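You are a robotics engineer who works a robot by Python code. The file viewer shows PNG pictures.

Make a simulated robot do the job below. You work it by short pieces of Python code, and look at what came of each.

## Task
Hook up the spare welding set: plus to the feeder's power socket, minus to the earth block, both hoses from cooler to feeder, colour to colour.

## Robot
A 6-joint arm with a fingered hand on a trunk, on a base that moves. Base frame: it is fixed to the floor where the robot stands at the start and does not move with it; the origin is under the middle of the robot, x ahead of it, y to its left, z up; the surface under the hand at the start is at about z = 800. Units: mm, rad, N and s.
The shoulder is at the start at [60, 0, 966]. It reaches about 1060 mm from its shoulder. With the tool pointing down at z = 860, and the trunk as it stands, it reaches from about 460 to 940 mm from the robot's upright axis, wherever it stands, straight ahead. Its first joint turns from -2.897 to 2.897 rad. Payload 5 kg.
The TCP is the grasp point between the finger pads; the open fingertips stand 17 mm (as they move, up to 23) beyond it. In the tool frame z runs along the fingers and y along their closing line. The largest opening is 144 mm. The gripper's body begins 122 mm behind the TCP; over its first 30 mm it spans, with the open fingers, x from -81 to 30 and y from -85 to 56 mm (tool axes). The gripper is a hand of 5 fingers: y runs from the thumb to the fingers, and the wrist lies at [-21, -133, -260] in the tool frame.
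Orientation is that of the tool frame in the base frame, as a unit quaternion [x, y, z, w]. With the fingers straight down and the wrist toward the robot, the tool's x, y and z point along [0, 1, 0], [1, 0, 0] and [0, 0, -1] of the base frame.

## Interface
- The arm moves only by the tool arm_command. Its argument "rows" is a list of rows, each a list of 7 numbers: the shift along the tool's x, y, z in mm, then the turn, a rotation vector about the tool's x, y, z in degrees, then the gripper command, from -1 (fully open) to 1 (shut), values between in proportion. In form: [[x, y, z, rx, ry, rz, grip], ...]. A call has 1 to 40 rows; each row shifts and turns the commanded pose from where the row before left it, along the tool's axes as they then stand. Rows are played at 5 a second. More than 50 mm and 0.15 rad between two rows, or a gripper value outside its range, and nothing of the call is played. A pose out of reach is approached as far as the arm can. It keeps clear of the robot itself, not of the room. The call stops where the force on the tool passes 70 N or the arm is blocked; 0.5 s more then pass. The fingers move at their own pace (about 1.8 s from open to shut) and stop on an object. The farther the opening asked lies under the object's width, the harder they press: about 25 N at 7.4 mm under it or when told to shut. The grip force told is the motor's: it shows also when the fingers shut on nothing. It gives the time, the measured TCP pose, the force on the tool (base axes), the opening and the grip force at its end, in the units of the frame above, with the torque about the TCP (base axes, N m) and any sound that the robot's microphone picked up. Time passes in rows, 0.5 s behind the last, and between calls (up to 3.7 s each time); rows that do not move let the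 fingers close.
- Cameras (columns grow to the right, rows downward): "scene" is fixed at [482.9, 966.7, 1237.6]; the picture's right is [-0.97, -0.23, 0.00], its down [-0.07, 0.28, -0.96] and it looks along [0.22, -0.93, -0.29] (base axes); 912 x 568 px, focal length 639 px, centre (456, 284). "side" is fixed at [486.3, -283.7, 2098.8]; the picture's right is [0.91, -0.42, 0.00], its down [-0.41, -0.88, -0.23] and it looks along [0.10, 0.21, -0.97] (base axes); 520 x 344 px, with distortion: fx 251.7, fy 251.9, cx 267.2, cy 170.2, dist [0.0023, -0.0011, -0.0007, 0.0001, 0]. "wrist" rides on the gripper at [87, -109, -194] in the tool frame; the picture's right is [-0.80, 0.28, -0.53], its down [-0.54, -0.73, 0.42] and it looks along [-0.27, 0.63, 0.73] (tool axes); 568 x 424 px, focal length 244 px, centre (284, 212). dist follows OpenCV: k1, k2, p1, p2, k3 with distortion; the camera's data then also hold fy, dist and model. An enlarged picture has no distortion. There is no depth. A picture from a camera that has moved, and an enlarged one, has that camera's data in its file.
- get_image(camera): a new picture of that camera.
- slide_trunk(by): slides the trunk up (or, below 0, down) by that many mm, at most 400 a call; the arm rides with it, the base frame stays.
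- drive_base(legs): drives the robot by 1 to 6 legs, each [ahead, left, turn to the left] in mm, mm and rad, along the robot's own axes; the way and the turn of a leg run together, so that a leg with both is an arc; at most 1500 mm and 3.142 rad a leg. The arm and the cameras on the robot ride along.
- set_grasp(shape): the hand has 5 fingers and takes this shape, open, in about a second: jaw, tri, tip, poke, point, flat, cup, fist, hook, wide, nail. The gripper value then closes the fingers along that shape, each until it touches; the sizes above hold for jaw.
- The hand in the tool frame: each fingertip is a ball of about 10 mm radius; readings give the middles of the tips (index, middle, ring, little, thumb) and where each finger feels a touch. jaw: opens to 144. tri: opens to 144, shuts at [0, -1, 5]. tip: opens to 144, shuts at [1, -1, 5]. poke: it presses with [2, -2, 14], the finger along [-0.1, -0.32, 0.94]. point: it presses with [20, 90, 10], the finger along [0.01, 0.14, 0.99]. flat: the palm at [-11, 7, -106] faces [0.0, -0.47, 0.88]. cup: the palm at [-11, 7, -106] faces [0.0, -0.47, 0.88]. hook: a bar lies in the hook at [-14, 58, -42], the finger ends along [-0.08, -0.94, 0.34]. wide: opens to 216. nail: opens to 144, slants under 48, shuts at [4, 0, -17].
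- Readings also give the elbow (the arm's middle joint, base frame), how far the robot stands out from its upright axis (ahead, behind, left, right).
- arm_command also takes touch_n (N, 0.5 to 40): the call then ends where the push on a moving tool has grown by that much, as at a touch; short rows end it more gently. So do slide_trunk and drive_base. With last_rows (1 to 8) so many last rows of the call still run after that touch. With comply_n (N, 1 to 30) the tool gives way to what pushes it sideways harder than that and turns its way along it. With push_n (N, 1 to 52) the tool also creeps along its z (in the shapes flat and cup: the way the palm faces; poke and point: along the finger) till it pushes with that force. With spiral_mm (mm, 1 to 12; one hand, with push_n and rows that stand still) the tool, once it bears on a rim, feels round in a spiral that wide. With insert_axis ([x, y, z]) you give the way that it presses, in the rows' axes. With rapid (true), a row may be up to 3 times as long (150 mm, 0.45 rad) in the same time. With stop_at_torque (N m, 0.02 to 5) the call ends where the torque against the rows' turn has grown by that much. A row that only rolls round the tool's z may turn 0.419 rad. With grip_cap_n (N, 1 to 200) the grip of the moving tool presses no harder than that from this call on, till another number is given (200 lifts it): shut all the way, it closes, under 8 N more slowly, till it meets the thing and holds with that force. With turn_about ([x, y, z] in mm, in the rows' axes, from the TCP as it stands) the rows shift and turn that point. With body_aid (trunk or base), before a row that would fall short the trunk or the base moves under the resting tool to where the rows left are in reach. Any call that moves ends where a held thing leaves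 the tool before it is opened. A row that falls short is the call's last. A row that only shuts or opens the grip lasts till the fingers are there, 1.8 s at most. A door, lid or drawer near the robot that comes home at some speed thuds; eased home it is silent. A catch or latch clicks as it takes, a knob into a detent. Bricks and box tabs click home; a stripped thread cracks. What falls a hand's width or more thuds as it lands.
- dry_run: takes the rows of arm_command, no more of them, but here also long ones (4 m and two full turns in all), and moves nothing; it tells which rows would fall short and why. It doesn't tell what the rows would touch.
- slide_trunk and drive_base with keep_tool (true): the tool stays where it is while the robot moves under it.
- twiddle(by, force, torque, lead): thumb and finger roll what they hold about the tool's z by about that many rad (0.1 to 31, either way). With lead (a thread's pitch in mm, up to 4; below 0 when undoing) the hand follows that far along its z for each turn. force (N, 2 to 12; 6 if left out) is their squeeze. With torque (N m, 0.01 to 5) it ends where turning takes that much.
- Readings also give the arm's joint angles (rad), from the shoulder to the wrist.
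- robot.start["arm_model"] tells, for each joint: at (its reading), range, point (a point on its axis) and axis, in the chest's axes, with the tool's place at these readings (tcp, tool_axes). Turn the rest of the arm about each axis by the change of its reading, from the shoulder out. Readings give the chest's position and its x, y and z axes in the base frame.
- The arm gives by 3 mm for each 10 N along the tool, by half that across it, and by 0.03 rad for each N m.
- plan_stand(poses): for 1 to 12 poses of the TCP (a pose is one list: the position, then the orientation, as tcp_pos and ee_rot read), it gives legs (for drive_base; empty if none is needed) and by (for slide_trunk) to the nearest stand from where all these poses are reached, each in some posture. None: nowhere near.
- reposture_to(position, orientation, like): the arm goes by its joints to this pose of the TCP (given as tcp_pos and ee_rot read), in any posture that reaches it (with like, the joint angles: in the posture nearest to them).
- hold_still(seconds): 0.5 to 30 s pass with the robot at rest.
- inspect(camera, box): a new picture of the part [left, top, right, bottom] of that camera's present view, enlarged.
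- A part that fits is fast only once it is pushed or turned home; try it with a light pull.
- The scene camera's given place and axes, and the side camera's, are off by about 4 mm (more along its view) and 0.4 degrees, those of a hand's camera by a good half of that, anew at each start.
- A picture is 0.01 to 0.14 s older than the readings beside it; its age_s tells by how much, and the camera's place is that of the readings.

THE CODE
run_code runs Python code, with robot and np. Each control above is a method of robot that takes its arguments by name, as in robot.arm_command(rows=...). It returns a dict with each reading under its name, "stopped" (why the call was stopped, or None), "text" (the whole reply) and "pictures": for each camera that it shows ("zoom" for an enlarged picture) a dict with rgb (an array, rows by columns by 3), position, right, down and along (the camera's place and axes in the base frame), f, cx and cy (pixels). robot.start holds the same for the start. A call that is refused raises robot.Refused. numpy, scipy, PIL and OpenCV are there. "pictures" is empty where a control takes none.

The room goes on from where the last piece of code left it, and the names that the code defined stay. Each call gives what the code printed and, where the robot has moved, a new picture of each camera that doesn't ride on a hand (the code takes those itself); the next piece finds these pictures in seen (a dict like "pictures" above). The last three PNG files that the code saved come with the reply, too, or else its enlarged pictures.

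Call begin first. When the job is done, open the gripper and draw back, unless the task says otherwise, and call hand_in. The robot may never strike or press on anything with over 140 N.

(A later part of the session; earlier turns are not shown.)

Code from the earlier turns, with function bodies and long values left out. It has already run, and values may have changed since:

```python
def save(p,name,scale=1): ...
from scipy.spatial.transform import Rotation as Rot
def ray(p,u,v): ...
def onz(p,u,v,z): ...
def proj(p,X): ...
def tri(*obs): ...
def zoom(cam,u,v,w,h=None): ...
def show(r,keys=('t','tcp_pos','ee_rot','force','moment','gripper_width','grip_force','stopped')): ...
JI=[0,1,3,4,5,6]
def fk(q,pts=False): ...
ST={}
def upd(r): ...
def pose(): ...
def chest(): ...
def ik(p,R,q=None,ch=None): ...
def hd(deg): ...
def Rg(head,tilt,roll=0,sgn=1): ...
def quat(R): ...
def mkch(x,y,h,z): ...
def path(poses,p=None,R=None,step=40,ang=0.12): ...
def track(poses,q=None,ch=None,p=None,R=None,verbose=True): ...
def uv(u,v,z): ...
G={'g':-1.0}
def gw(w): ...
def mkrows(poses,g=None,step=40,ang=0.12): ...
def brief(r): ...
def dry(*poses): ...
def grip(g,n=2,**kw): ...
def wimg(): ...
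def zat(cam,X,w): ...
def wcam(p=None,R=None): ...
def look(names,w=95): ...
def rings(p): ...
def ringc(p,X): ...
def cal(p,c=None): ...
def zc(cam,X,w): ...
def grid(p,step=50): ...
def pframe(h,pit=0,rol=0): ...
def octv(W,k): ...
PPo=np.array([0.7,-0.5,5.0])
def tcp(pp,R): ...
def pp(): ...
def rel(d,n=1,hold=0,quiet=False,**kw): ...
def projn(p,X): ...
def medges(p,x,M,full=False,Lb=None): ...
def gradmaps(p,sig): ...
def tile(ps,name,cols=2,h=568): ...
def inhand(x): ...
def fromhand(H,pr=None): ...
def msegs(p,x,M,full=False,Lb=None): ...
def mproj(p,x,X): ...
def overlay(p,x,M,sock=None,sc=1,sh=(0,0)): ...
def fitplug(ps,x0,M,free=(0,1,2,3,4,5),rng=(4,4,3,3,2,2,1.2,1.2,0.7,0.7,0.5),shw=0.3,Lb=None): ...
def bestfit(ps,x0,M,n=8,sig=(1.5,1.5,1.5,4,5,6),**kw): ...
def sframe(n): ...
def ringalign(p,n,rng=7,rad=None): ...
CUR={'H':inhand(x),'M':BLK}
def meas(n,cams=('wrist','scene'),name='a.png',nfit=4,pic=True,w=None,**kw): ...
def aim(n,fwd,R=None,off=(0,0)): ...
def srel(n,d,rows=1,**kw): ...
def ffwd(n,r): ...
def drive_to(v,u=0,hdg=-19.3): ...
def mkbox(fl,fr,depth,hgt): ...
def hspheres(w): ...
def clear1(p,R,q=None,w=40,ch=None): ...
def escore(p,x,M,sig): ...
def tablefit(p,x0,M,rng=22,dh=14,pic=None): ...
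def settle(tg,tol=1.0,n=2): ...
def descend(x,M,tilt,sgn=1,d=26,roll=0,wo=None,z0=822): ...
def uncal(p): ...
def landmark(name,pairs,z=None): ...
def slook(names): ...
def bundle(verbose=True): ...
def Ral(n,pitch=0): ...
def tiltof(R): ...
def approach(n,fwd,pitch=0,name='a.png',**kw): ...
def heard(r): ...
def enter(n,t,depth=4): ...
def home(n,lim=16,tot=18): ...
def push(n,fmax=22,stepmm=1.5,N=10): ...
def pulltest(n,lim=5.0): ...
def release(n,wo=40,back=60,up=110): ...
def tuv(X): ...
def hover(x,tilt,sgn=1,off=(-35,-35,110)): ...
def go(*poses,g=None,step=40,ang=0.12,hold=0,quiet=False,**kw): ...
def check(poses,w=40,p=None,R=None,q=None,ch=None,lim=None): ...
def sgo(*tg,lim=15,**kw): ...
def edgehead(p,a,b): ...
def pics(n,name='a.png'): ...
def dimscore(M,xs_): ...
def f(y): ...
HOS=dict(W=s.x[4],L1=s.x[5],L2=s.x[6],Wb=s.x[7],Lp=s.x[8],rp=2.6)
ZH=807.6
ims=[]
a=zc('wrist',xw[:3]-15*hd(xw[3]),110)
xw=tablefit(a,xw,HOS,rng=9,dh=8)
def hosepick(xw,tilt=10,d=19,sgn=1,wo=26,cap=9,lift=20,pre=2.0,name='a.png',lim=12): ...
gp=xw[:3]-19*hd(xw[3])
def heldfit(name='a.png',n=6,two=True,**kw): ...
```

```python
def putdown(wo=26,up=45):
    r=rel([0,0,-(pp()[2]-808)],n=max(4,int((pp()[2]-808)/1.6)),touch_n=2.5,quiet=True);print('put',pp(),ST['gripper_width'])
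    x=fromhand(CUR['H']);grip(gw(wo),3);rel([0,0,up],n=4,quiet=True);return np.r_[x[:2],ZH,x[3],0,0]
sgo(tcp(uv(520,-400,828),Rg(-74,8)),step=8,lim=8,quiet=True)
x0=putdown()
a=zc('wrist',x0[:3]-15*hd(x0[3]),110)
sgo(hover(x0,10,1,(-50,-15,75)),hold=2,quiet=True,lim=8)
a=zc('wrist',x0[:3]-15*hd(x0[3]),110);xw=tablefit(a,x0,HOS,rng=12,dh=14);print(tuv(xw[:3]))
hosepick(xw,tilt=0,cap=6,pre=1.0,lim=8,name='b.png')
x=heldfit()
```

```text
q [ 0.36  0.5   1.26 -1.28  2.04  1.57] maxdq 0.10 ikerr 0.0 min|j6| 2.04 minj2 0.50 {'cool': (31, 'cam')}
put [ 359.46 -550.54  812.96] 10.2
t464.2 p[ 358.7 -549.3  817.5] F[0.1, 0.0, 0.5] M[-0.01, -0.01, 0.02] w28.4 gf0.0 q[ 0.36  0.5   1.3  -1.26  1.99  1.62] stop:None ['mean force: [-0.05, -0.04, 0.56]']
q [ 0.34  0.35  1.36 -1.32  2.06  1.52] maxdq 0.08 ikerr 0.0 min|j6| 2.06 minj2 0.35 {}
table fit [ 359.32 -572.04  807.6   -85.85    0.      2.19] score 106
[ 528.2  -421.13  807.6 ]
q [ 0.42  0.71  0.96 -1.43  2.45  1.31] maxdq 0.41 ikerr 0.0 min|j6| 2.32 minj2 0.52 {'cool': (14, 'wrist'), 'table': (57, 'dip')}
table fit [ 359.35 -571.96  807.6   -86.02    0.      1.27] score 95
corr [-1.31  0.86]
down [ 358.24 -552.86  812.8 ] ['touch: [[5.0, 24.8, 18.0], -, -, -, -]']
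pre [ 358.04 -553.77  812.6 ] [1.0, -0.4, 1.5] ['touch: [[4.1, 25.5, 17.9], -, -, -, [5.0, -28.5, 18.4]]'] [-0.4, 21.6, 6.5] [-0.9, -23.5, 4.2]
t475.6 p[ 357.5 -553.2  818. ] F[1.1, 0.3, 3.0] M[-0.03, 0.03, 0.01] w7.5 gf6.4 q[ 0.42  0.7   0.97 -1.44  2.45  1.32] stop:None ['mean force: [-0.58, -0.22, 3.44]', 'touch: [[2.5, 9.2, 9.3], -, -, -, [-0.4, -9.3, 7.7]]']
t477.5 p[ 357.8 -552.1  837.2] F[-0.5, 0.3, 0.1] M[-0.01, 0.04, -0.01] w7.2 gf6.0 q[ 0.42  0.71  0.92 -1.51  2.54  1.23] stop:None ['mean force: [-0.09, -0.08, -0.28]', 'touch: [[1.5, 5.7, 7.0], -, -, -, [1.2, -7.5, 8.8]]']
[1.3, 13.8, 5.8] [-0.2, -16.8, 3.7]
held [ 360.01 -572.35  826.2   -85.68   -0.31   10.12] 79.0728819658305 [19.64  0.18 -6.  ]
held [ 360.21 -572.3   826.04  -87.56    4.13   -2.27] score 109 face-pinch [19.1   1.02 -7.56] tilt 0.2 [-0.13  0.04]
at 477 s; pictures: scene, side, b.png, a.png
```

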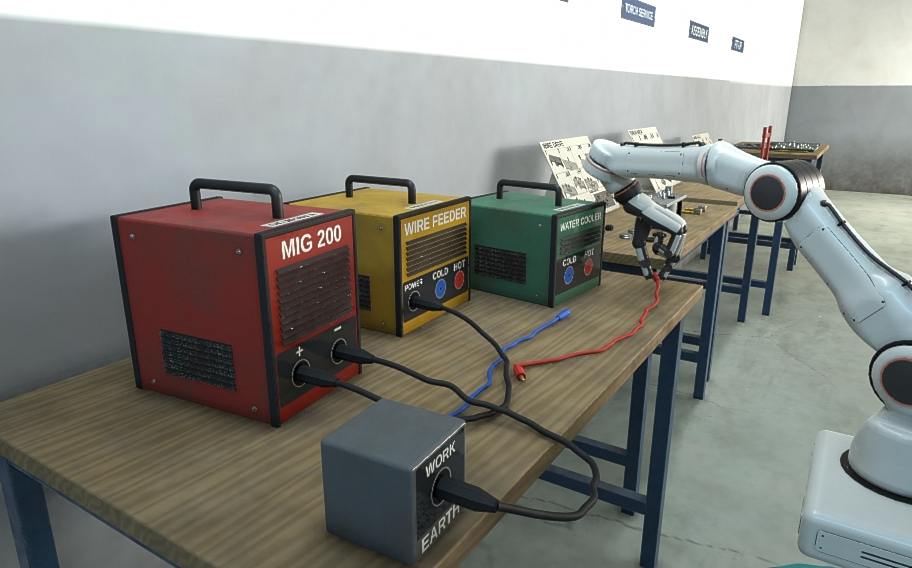

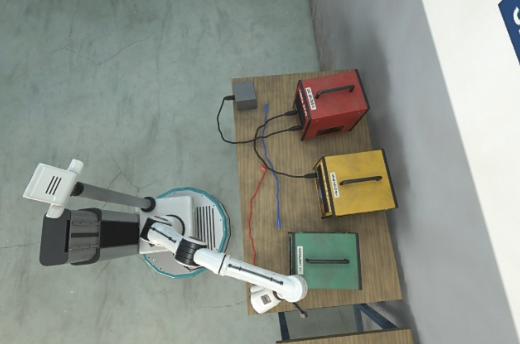

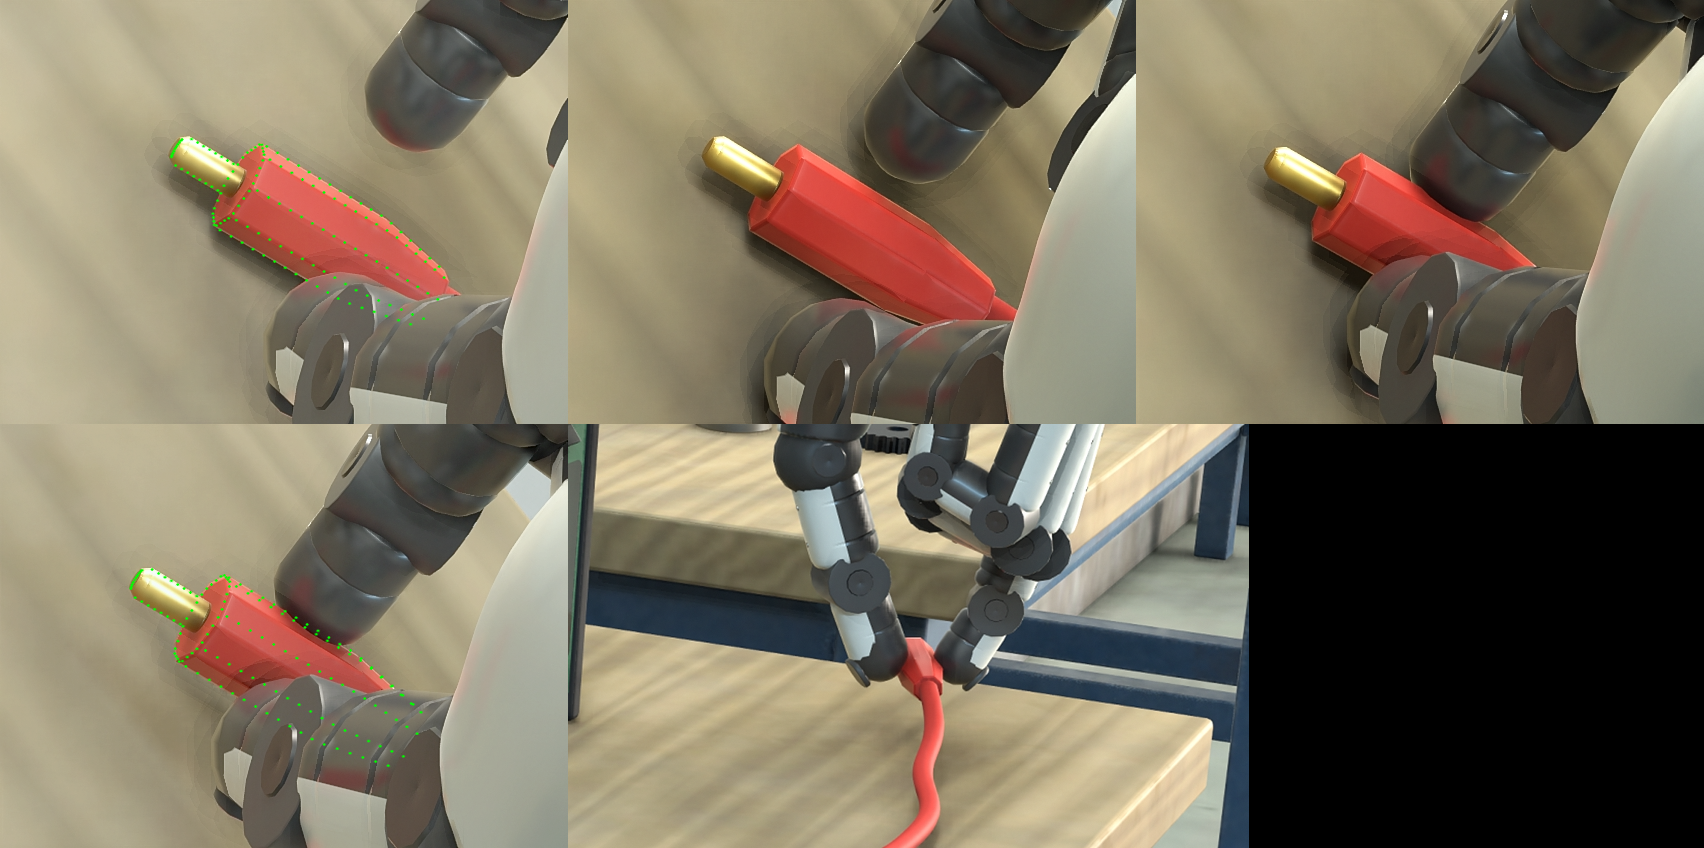

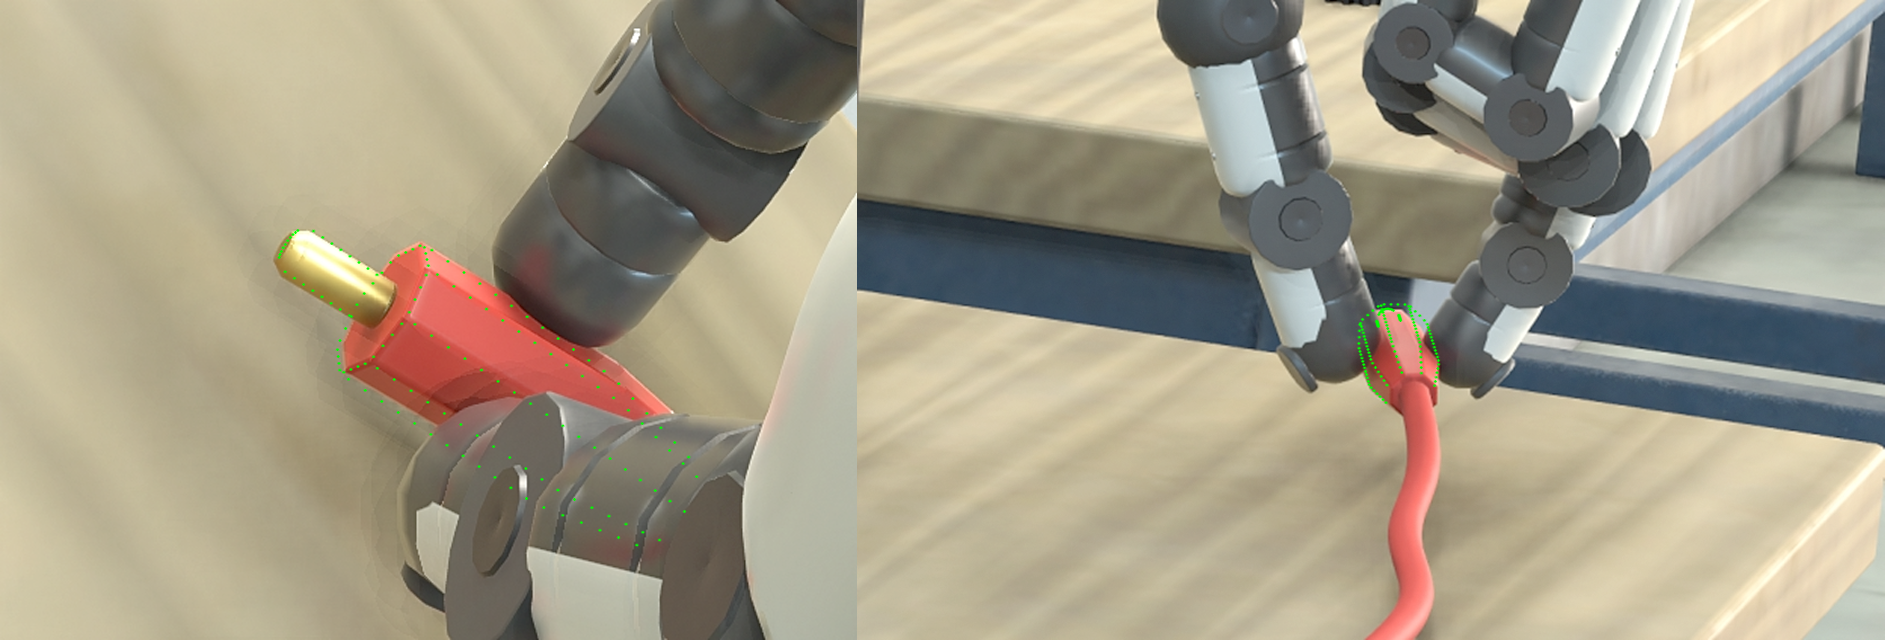

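```python
def pivot(dt,z=815.0,n=8):
    p,R=pose();P=pp();rel([0,0,z-P[2]],n=4,hold=1,quiet=True)
    p,R=pose();ax=np.array([0,1.,0]);sg=1 if (R@Rot.from_rotvec(ax*0.1).as_matrix())[2,0]>R[2,0] else -1
    R1=R@Rot.from_rotvec(sg*ax*np.radians(dt)).as_matrix();check([tcp(pp(),R1)],22,lim=8)
    rows=[[0,0,0,0,float(sg*dt/n),0,G['g']]]*n+[[0,0,0,0,0,0,G['g']]]*2
    r=upd(robot.arm_command(rows=rows,turn_about=[0.7,-0.5,6.5]));brief(r);print(pp())
pivot(15,814.2)
i1=zc('wrist',pp(),95);j1=zc('scene',pp(),100)
pivot(15,814.8)
i2=zc('wrist',pp(),95);j2=zc('scene',pp(),100)
r=rel([0,0,18],n=5,hold=3)
i3=zc('wrist',pp(),95);j3=zc('scene',pp(),100)
tile([i1,i2,i3]+[p['rgb'][:,76:837] for p in(j1,j2,j3)],'a.png',cols=3,h=450)
```

```text
q [ 0.34  0.54  1.27 -1.31  2.08  1.82] maxdq 0.28 ikerr 0.0 min|j6| 2.08 minj2 0.54 {'cool': (21, 'wrist'), 'table': (50, 'dip')}
t480.6 p[ 358.6 -549.5  818. ] F[-0.2, 0.7, 2.6] M[0.01, -0.01, 0.0] w7.2 gf6.2 q[ 0.34  0.54  1.26 -1.31  2.09  1.81] stop:None ['mean force: [-0.42, -0.43, 2.3]', 'touch: [[0.5, 6.3, 7.4], -, -, -, [0.0, -7.9, 7.9]]']
[ 359.23 -551.43  813.35]
q [ 0.26  0.44  1.48 -1.35  1.88  2.21] maxdq 0.21 ikerr 0.0 min|j6| 1.88 minj2 0.44 {'cool': (19, 'wrist'), 'table': (35, 'pip')}
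t484.2 p[ 358.5 -549.1  820. ] F[-0.1, 1.4, 0.9] M[0.0, -0.03, 0.01] w9.6 gf3.0 q[ 0.26  0.44  1.49 -1.35  1.87  2.22] stop:None ['mean force: [0.03, -0.31, 1.37]', 'touch: [[0.4, 6.3, 8.4], -, -, -, [-1.4, -5.7, 7.0]]']
[ 359.23 -552.15  816.02]
t485.9 p[ 358.2 -548.3  835.9] F[-0.4, 0.1, 0.2] M[0.0, 0.0, -0.01] w9.6 gf3.0 q[ 0.26  0.42  1.46 -1.36  1.9   2.17] stop:None ['mean force: [-0.04, 0.26, -0.13]', 'touch: [[-0.1, 5.8, 8.3], -, -, -, [-0.4, -5.9, 6.8]]']
at 486 s; pictures: scene, side, a.png
```

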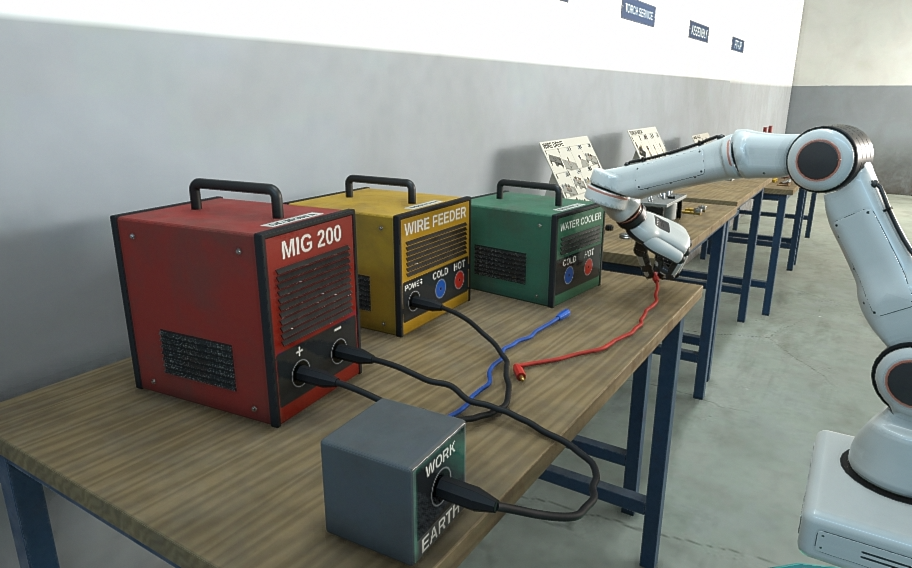

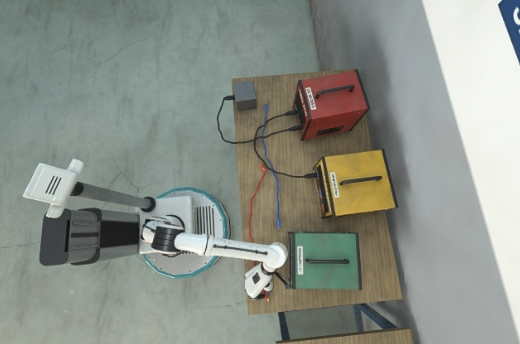

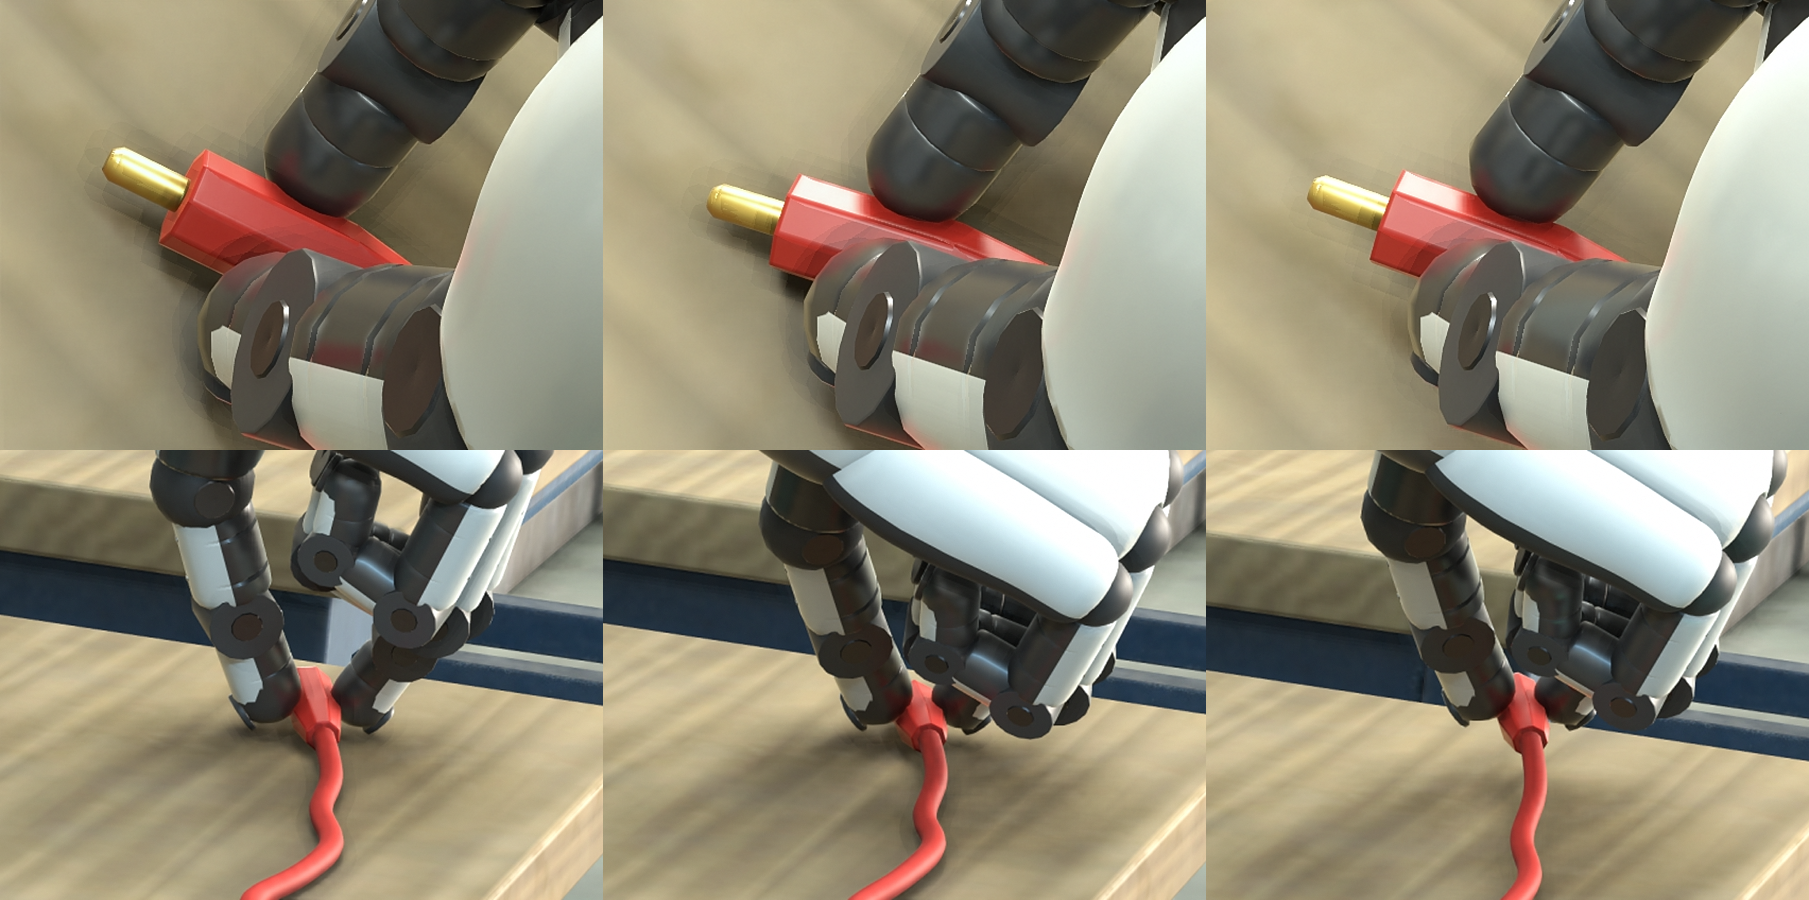

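```python
import inspect as _ins
CUR['H']=inhand(np.r_[pp()+19*hd(-86)-[0,0,6.5],-86,6,0])
x=heldfit()
print(pp(),ST['gripper_width'],ST['last']['grip_force'],ST['last']['joint_angles'] if 'joint_angles' in ST['last'] else ST['last'].keys())
s=robot.get_image(camera='side')['pictures']['side'];sc=robot.get_image(camera='scene')['pictures']['scene']
from PIL import Image
Image.fromarray(s['rgb']).resize((1560,1032),Image.LANCZOS).save('b.png');Image.fromarray(sc['rgb']).resize((1368,852),Image.LANCZOS).save('c.png')
```

```text
held [ 360.35 -572.02  825.7   -89.05    8.3    38.71] score 117 face-pinch [19.57  1.07 -9.13] tilt 29.9 [ 0.9  -0.14]
[ 358.93 -551.35  831.92] 9.6 3.0 dict_keys(['stopped', 'text', 't', 'tcp_pos', 'ee_rot', 'force', 'mean force', 'moment', 'gripper_width', 'grip_force', 'shape', 'fingertips', 'touch', 'joint angles', 'elbow', "joints allow a turn about the tool's z of", 'trunk travel left (down, up)', 'robot x, y, heading', 'stands out', 'chest position', 'chest axes', 'pictures'])
at 486 s; pictures: a.png, b.png, c.png
```

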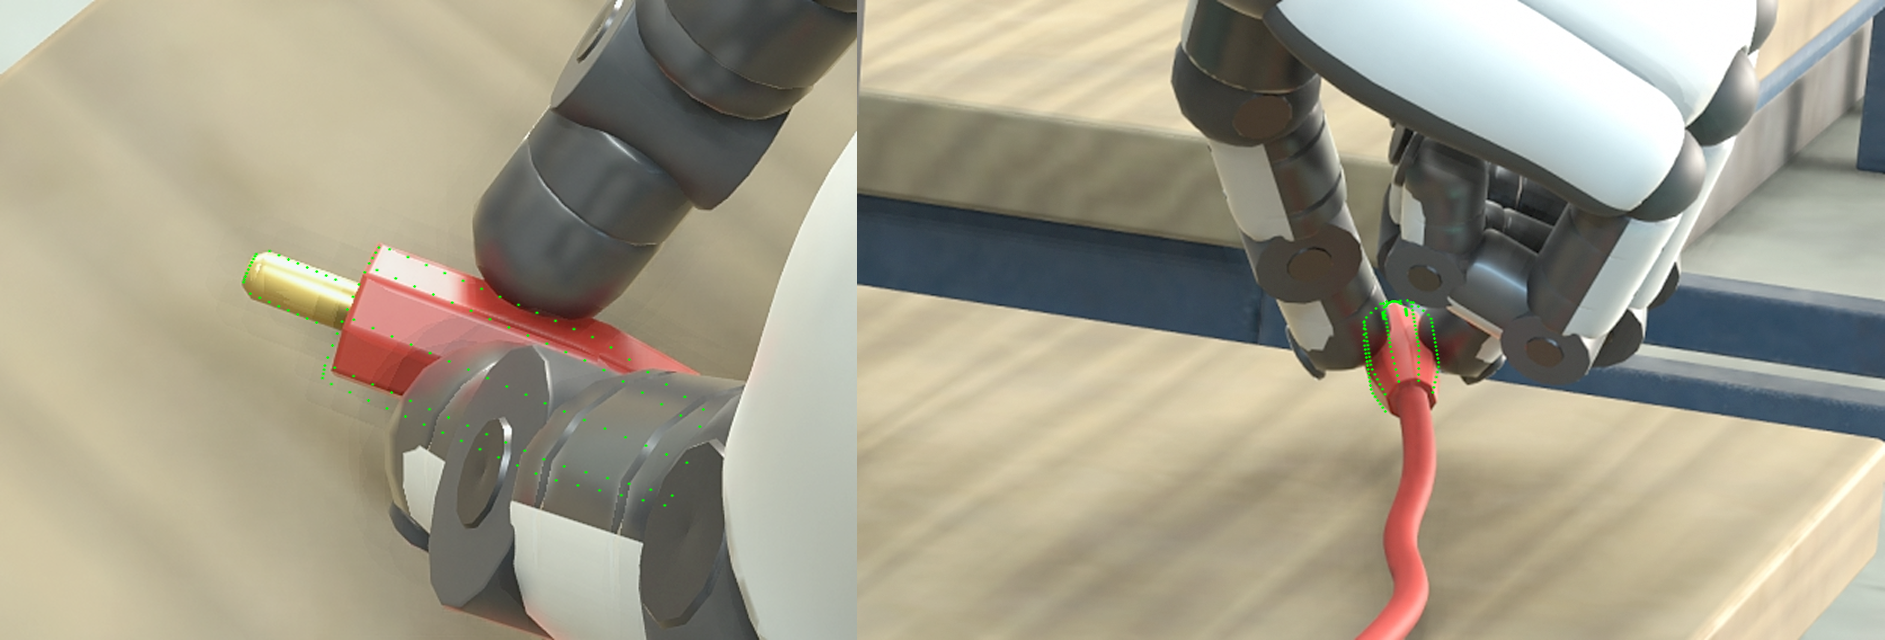

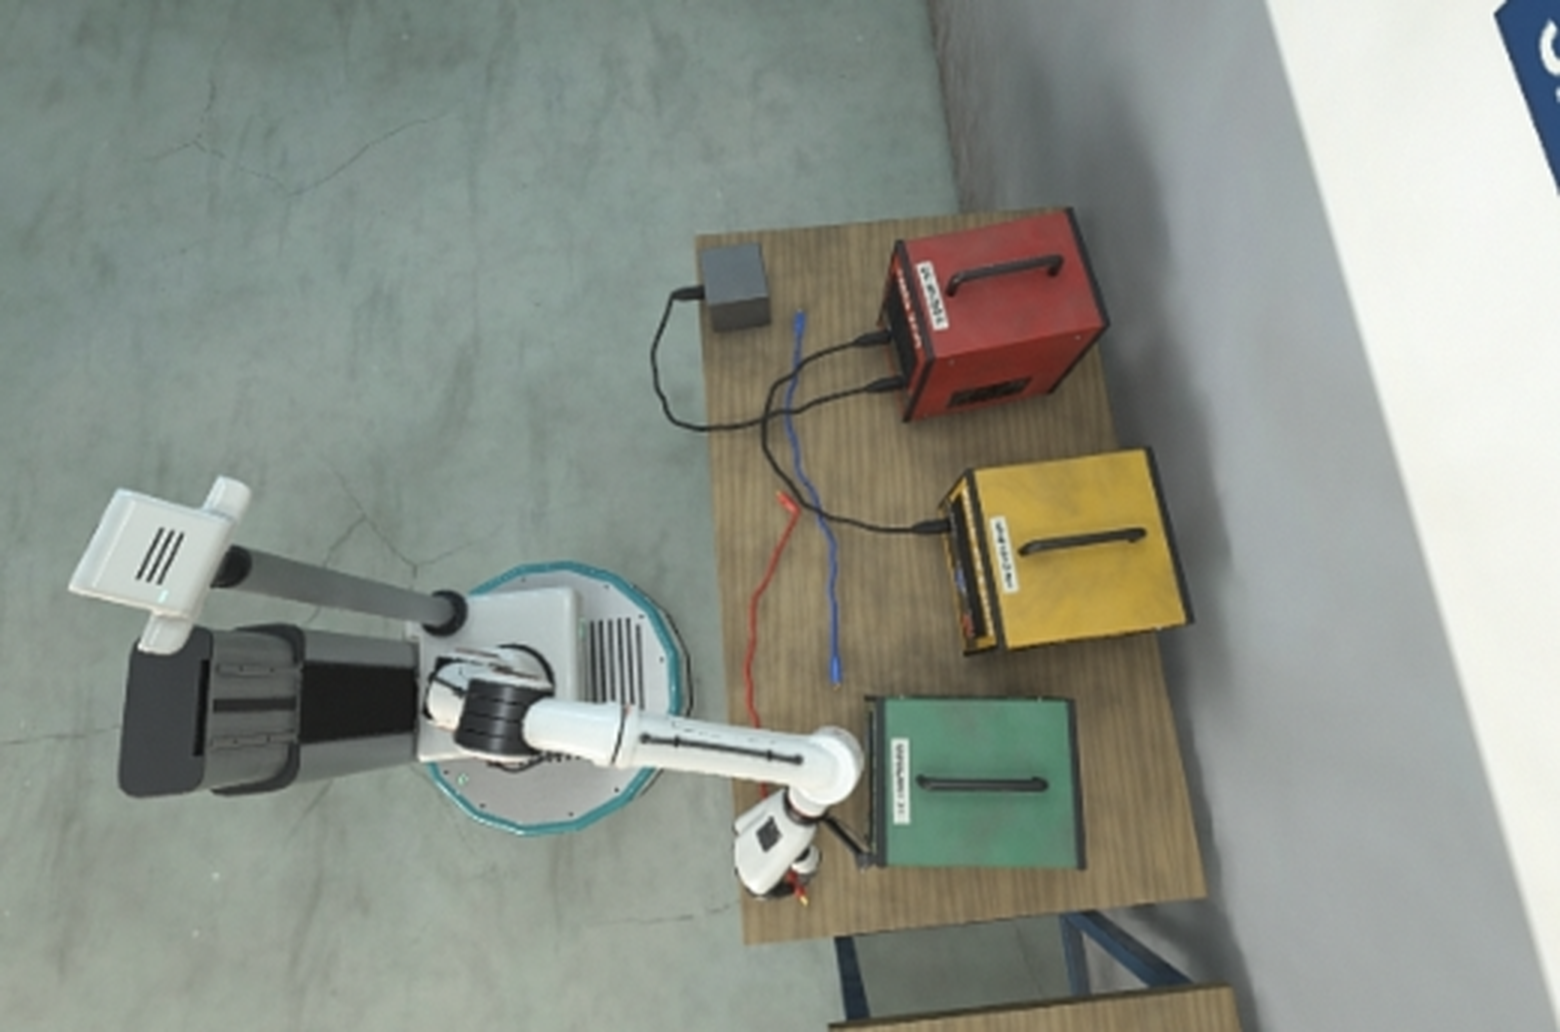

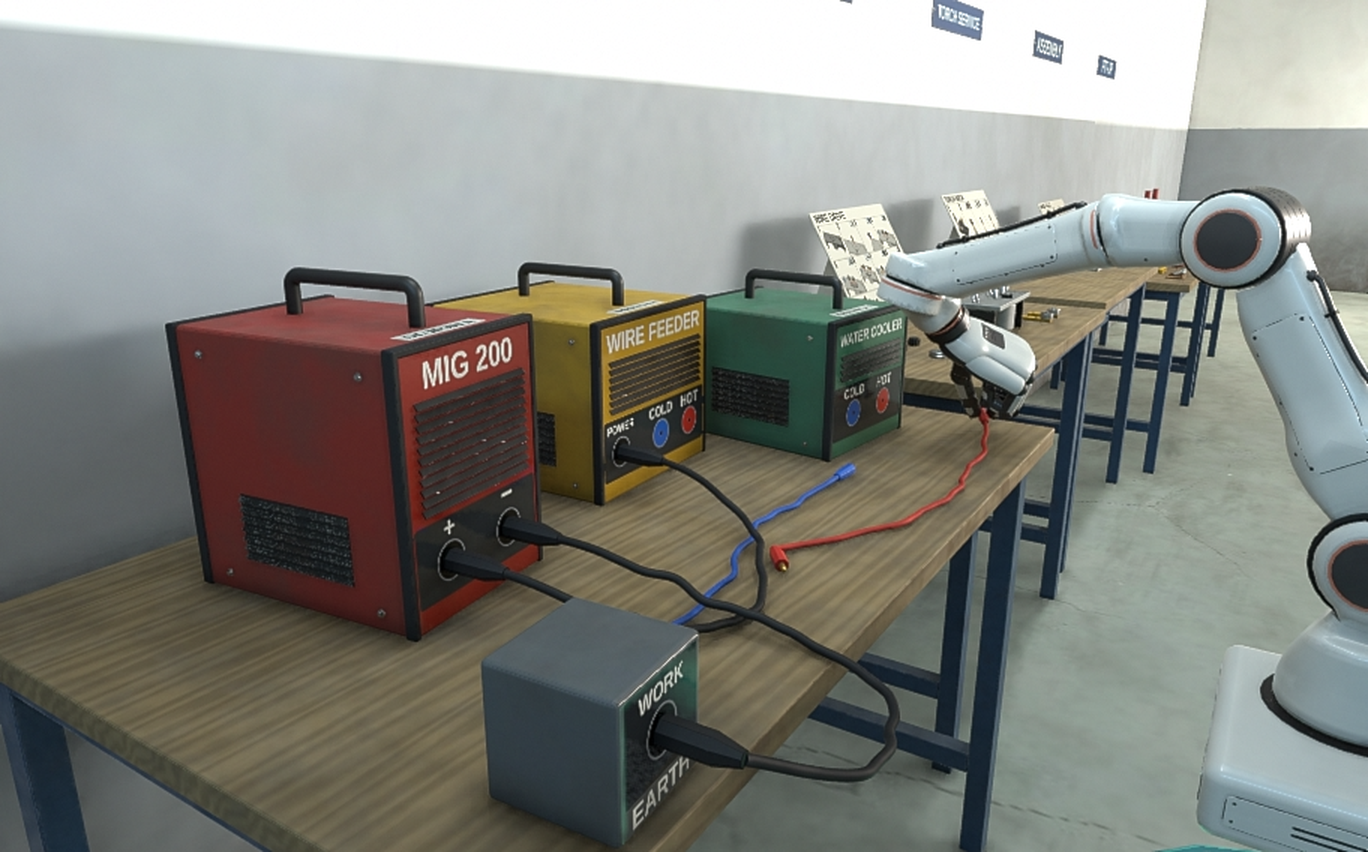

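```python
x=fromhand(CUR['H']);R=pose()[1]
def yawed(R,d): return Rot.from_rotvec([0,0,np.radians(d)]).as_matrix()@R
R1=yawed(R,30);P1=uv(555,-365,834)
R2=yawed(R,62);P2=uv(580,-300,838)
check([tcp(P1,R1),tcp(P2,R2),tcp(uv(590,-290,868),R2)],22)
r=sgo(tcp(P1,R1),step=5,ang=0.04,hold=2)
x=heldfit()
```

```text
q [ 0.2   0.01  1.91 -1.1   0.97  1.84] maxdq 0.13 ikerr 0.0 min|j6| 0.89 minj2 0.01 {'cool': (38, 'cam'), 'table': (50, 'pip')}
q [ 0.22  0.21  1.76 -1.27  1.41  2.13] maxdq 0.13 ikerr 0.0 min|j6| 1.41 minj2 0.21 {'cool': (38, 'cam'), 'table': (50, 'pip')}
t488.5 p[ 387.2 -534.1  838.8] F[-1.1, -0.3, 0.4] M[-0.03, -0.01, 0.03] w0.2 gf4.1 q[ 0.22  0.27  1.68 -1.31  1.57  2.15] stop:stopped in row 11: the held thing left the tool; the commanded pose is now the measured one ['stopped in row 11: the held thing left the tool; the commanded pose is now the measured one']
Traceback (most recent call last):
  File "code85", line 6, in <module>
    r=sgo(tcp(P1,R1),step=5,ang=0.04,hold=2)
  File "code48", line 10, in sgo
    check(tg,max(ST['gripper_width'],22),lim=lim);return go(*tg,**kw)
                                                         ~~^^^^^^^^^^
  File "code43", line 7, in go
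    brief(r);raise RuntimeError('move fell short')
             ^^^^^^^^^^^^^^^^^^^^^^^^^^^^^^^^^^^^^
RuntimeError: move fell short
at 489 s; pictures: scene, side
```

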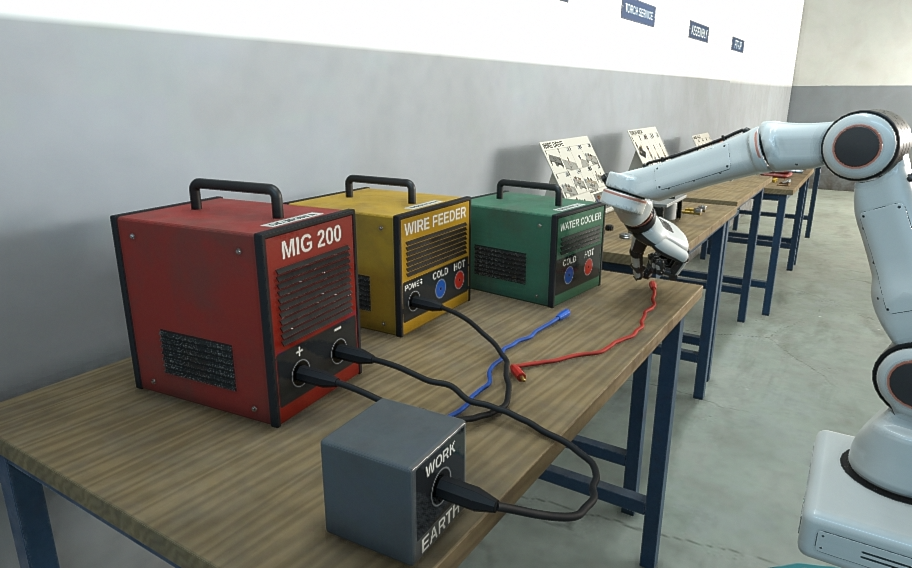

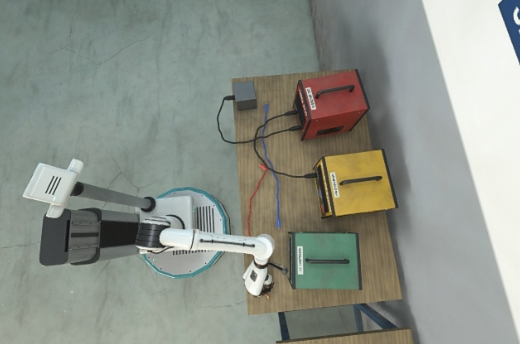

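```python
grip(gw(28),3,grip_cap_n=14)
p,R=pose()
r=sgo(tcp(pp()+[0,0,50],R),hold=1)
x0=np.r_[uv(540,-400,ZH),-95,0,0]
a=zc('wrist',x0[:3],160);b=zc('scene',x0[:3],200)
tile([a,b],'a.png',h=600)
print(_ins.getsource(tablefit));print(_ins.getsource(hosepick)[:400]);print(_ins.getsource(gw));print(PPo)
```

```text
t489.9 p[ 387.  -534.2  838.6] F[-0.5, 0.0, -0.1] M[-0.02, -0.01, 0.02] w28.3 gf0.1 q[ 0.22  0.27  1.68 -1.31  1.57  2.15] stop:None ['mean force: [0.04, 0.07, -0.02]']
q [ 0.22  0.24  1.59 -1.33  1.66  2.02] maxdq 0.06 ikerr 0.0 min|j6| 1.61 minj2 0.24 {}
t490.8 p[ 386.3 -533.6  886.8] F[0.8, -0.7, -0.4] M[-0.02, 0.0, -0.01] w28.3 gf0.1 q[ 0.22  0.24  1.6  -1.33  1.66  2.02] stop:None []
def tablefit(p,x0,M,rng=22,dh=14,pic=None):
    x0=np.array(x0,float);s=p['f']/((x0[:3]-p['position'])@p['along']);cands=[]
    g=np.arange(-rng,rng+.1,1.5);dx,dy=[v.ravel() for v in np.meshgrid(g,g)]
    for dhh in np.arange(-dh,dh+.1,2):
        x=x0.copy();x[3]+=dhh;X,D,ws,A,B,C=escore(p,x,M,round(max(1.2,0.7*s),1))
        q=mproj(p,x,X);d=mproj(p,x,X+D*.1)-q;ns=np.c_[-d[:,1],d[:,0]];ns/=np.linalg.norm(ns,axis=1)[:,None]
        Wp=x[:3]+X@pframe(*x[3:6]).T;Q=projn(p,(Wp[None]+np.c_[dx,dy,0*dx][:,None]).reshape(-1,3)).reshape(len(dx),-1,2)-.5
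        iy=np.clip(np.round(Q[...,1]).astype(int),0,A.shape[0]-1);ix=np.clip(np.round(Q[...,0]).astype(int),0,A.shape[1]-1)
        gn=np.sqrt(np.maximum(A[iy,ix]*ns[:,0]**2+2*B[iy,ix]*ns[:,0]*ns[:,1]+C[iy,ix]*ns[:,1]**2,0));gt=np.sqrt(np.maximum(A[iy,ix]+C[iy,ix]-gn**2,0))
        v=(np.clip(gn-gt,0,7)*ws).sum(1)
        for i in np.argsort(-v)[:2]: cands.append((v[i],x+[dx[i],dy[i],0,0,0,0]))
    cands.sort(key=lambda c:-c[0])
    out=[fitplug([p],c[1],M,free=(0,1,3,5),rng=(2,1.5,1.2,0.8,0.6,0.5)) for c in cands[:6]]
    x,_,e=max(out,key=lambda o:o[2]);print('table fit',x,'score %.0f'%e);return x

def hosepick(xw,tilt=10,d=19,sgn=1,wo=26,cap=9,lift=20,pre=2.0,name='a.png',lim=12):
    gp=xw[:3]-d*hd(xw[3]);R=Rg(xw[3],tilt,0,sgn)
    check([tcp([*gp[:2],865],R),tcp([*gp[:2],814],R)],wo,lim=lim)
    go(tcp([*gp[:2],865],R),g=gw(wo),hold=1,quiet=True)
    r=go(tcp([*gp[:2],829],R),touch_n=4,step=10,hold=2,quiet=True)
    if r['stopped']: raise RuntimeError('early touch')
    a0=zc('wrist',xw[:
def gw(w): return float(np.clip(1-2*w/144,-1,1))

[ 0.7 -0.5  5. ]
at 491 s; pictures: scene, side, a.png
```

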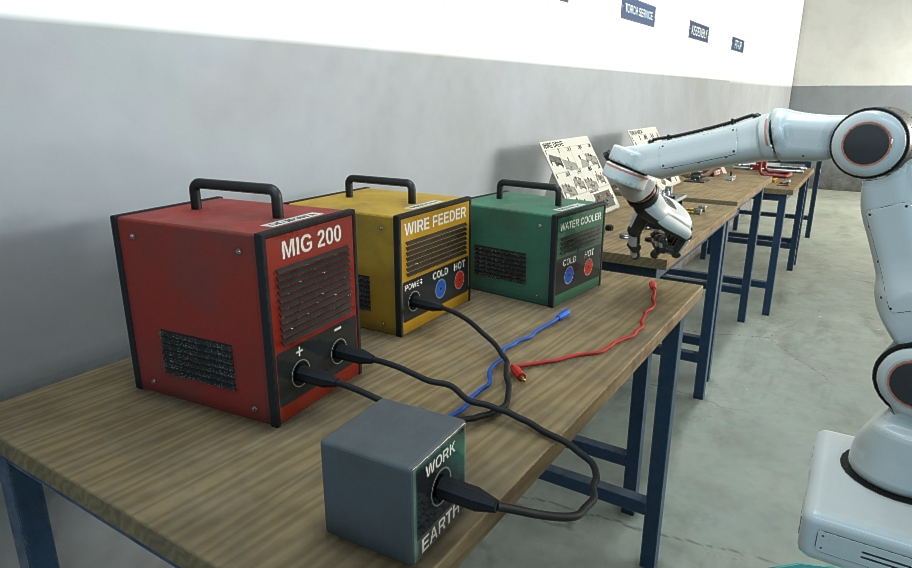

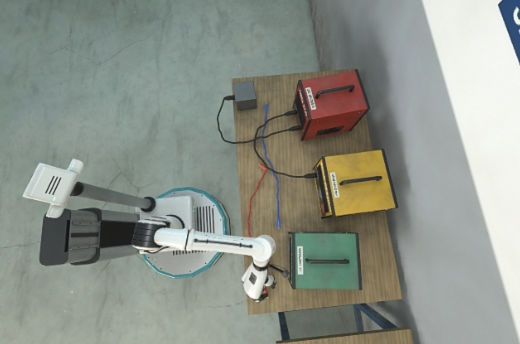

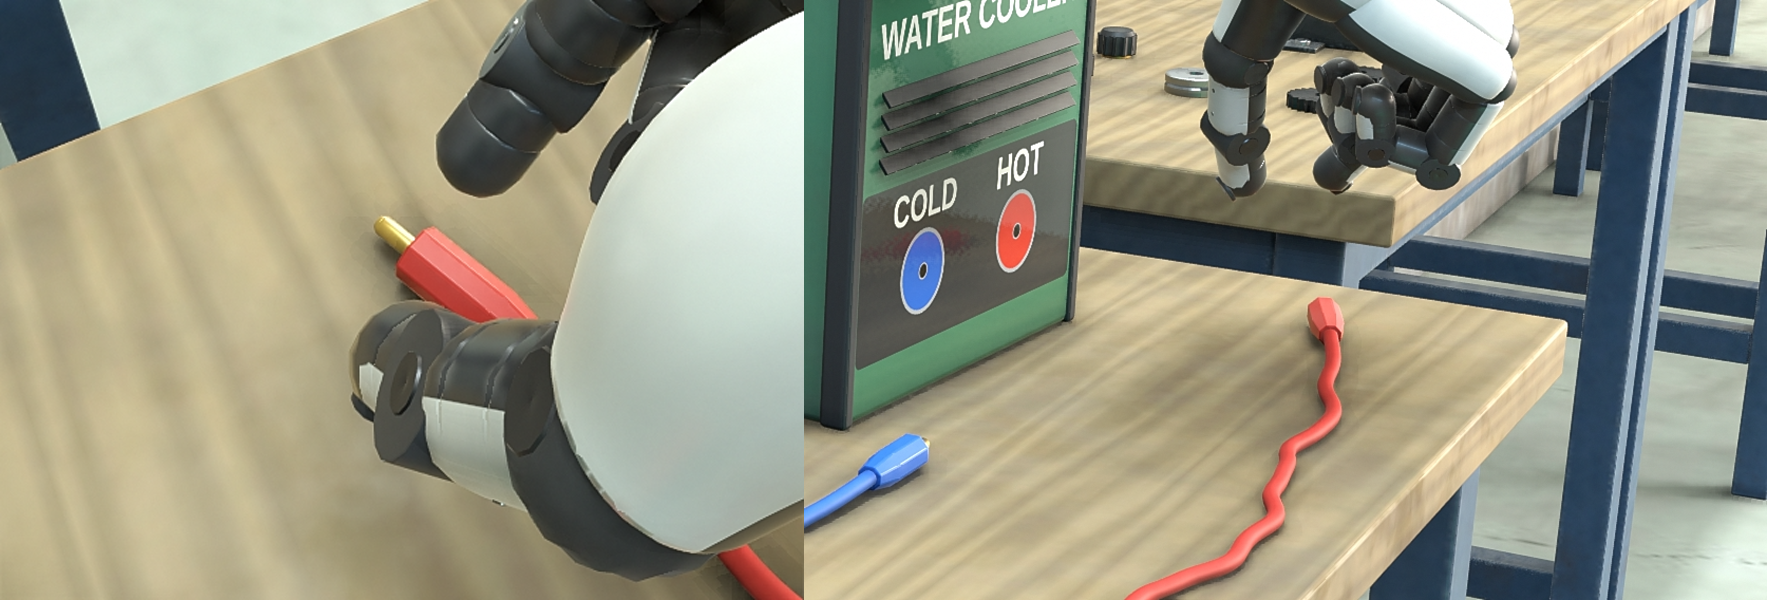

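```python
def onplane(p,px,z):
    d=p['along']+p['right']*(px[0]-p['cx'])/p['f']+p['down']*(px[1]-p['cy'])/p['f'];return p['position']+d*(z-p['position'][2])/d[2]
k=a['rgb'].shape[0]/600
X=onplane(a,(418*k,252*k),ZH);print(X,tuv(X))
xw=tablefit(a,np.r_[X,-88,0,0],HOS,rng=6,dh=14)
gp=xw[:3]-19*hd(xw[3]);R=Rg(xw[3],0,0,1)
sgo(tcp([*gp[:2],875],R),hold=1,quiet=True)
r=upd(robot.set_grasp(shape='nail'));print(r['text'][:600])
ims=[overlay(a,xw,HOS)]
for w in (27,15,0):
    r=grip(gw(w),4);print(r['fingertips'][0],r['fingertips'][4])
    c=(np.array(r['fingertips'][0])+r['fingertips'][4])/2
    p,R=pose();cc=c if c[2]>500 else p+R@c
    ims.append(zc('scene',cc,110))
tile(ims,'a.png',cols=2,h=560)
```

```text
[ 364.57 -563.97  807.6 ] [ 530.48 -411.78  807.6 ]
table fit [ 364.99 -564.96  807.6   -88.72    0.      1.29] score 102
q [ 0.41  0.73  0.78 -1.79  2.86  0.94] maxdq 0.37 ikerr 4.7 min|j6| 1.82 minj2 0.32 {'cool': (34, 'thb')}
Traceback (most recent call last):
  File "code87", line 7, in <module>
    sgo(tcp([*gp[:2],875],R),hold=1,quiet=True)
    ~~~^^^^^^^^^^^^^^^^^^^^^^^^^^^^^^^^^^^^^^^^
  File "code48", line 10, in sgo
    check(tg,max(ST['gripper_width'],22),lim=lim);return go(*tg,**kw)
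    ~~~~~^^^^^^^^^^^^^^^^^^^^^^^^^^^^^^^^^^^^^^^^
  File "code48", line 7, in check
    if lim is not None and (me>1 or min(v[0] for v in best.values())<lim): raise RuntimeError('not clear')
                                                                           ^^^^^^^^^^^^^^^^^^^^^^^^^^^^^^^
RuntimeError: not clear
at 491 s; pictures: none, as the robot has not moved
```

```python
print(ST['last']['trunk travel left (down, up)'],ST['last']['chest position'],ST['last']['robot x, y, heading'])
for z in (814,830,850,875):
    q,e=ik(*tcp([*gp[:2],z],R),np.array(ST['joint angles']),None);print(z,q[JI],round(e,1))
```

```text
[-246.0, 344.0] [-60.2, -45.1, 837.8] [-62.4, -43.0, -0.332]
814 [ 0.41  0.73  0.92 -1.47  2.54  1.3 ] 0.0
830 [ 0.41  0.73  0.88 -1.55  2.62  1.21] 0.0
850 [ 0.41  0.74  0.82 -1.67  2.75  1.07] 0.0
875 [ 0.41  0.73  0.78 -1.79  2.86  0.94] 4.7
at 491 s; pictures: none, as the robot has not moved
```

```python
r=upd(robot.slide_trunk(by=60));brief(r)
sgo(tcp([*gp[:2],875],R),hold=1,quiet=True)
r=upd(robot.set_grasp(shape='nail'));print(r['text'][:600])
ims=[overlay(a,xw,HOS)]
for w in (27,15,0):
    r=grip(gw(w),4);print(r['fingertips'][0],r['fingertips'][4])
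    c=(np.array(r['fingertips'][0])+r['fingertips'][4])/2
    p,R_=pose();cc=c if c[2]>500 else p+R_@c
    ims.append(zc('scene',cc,110))
tile(ims,'a.png',cols=2,h=560)
```

```text
t492.1 p[ 386.2 -533.3  946.8] F[1.2, 0.0, -0.6] M[0.01, -0.01, -0.01] w28.3 gf0.1 q[ 0.22  0.24  1.6  -1.33  1.66  2.03] stop:None []
q [ 0.41  0.73  0.92 -1.48  2.54  1.29] maxdq 0.25 ikerr 0.0 min|j6| 1.79 minj2 0.32 {'cool': (34, 'thb')}
t: 494.7
tcp_pos: [364.3, -544.7, 881.3]
ee_rot: [0.715, -0.699, -0.001, 0.001]
force: [-0.1, 0.2, 0.2]
moment: [0.0, 0.02, 0.0]
gripper_width: 130.0
grip_force: 0.0
shape: nail
fingertips: [[0.1, 79.0, 3.8], [-13.1, -4.2, -66.6], [-36.2, -9.6, -78.4], [-51.6, -10.5, -88.0], [0.2, -80.6, 3.6]]
joint angles: [0.408, 0.728, 0.0, 0.922, -1.487, 2.55, 1.285]
elbow: [194.1, -243.2, 1135.1]
trunk travel left (down, up): [-306.0, 284.0]
robot x, y, heading: [-62.4, -43.0, -0.332]
stands out: [741.0, 319.0, 319.0, 392.0]
chest position: [-59.4, -44.9, 897.7]
chest axes: [[0.9459, -0.3243, -0.0013], [0
t498.1 p[ 364.3 -544.7  881.3] F[0.3, 0.7, 0.3] M[-0.02, 0.0, 0.0] w27.6 gf0.0 q[ 0.41  0.73  0.92 -1.49  2.55  1.28] stop:None ['mean force: [-0.09, -0.02, -0.1]']
[2.4, 23.4, -16.1] [2.9, -25.6, -18.2]
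t499.7 p[ 364.3 -544.7  881.3] F[-0.1, -0.1, 0.5] M[-0.02, -0.05, 0.02] w14.9 gf0.1 q[ 0.41  0.73  0.92 -1.49  2.55  1.28] stop:None ['mean force: [0.14, -0.13, -0.04]']
[4.1, 18.1, -15.8] [3.0, -19.3, -16.9]
t501.6 p[ 364.3 -544.7  881.3] F[-0.2, 0.4, 0.3] M[0.0, 0.01, 0.02] w0.1 gf14.0 q[ 0.41  0.73  0.92 -1.49  2.55  1.28] stop:None ['mean force: [0.27, 0.03, -0.23]']
[6.0, 7.6, -16.4] [3.0, -8.8, -19.2]
at 502 s; pictures: scene, side, a.png
```

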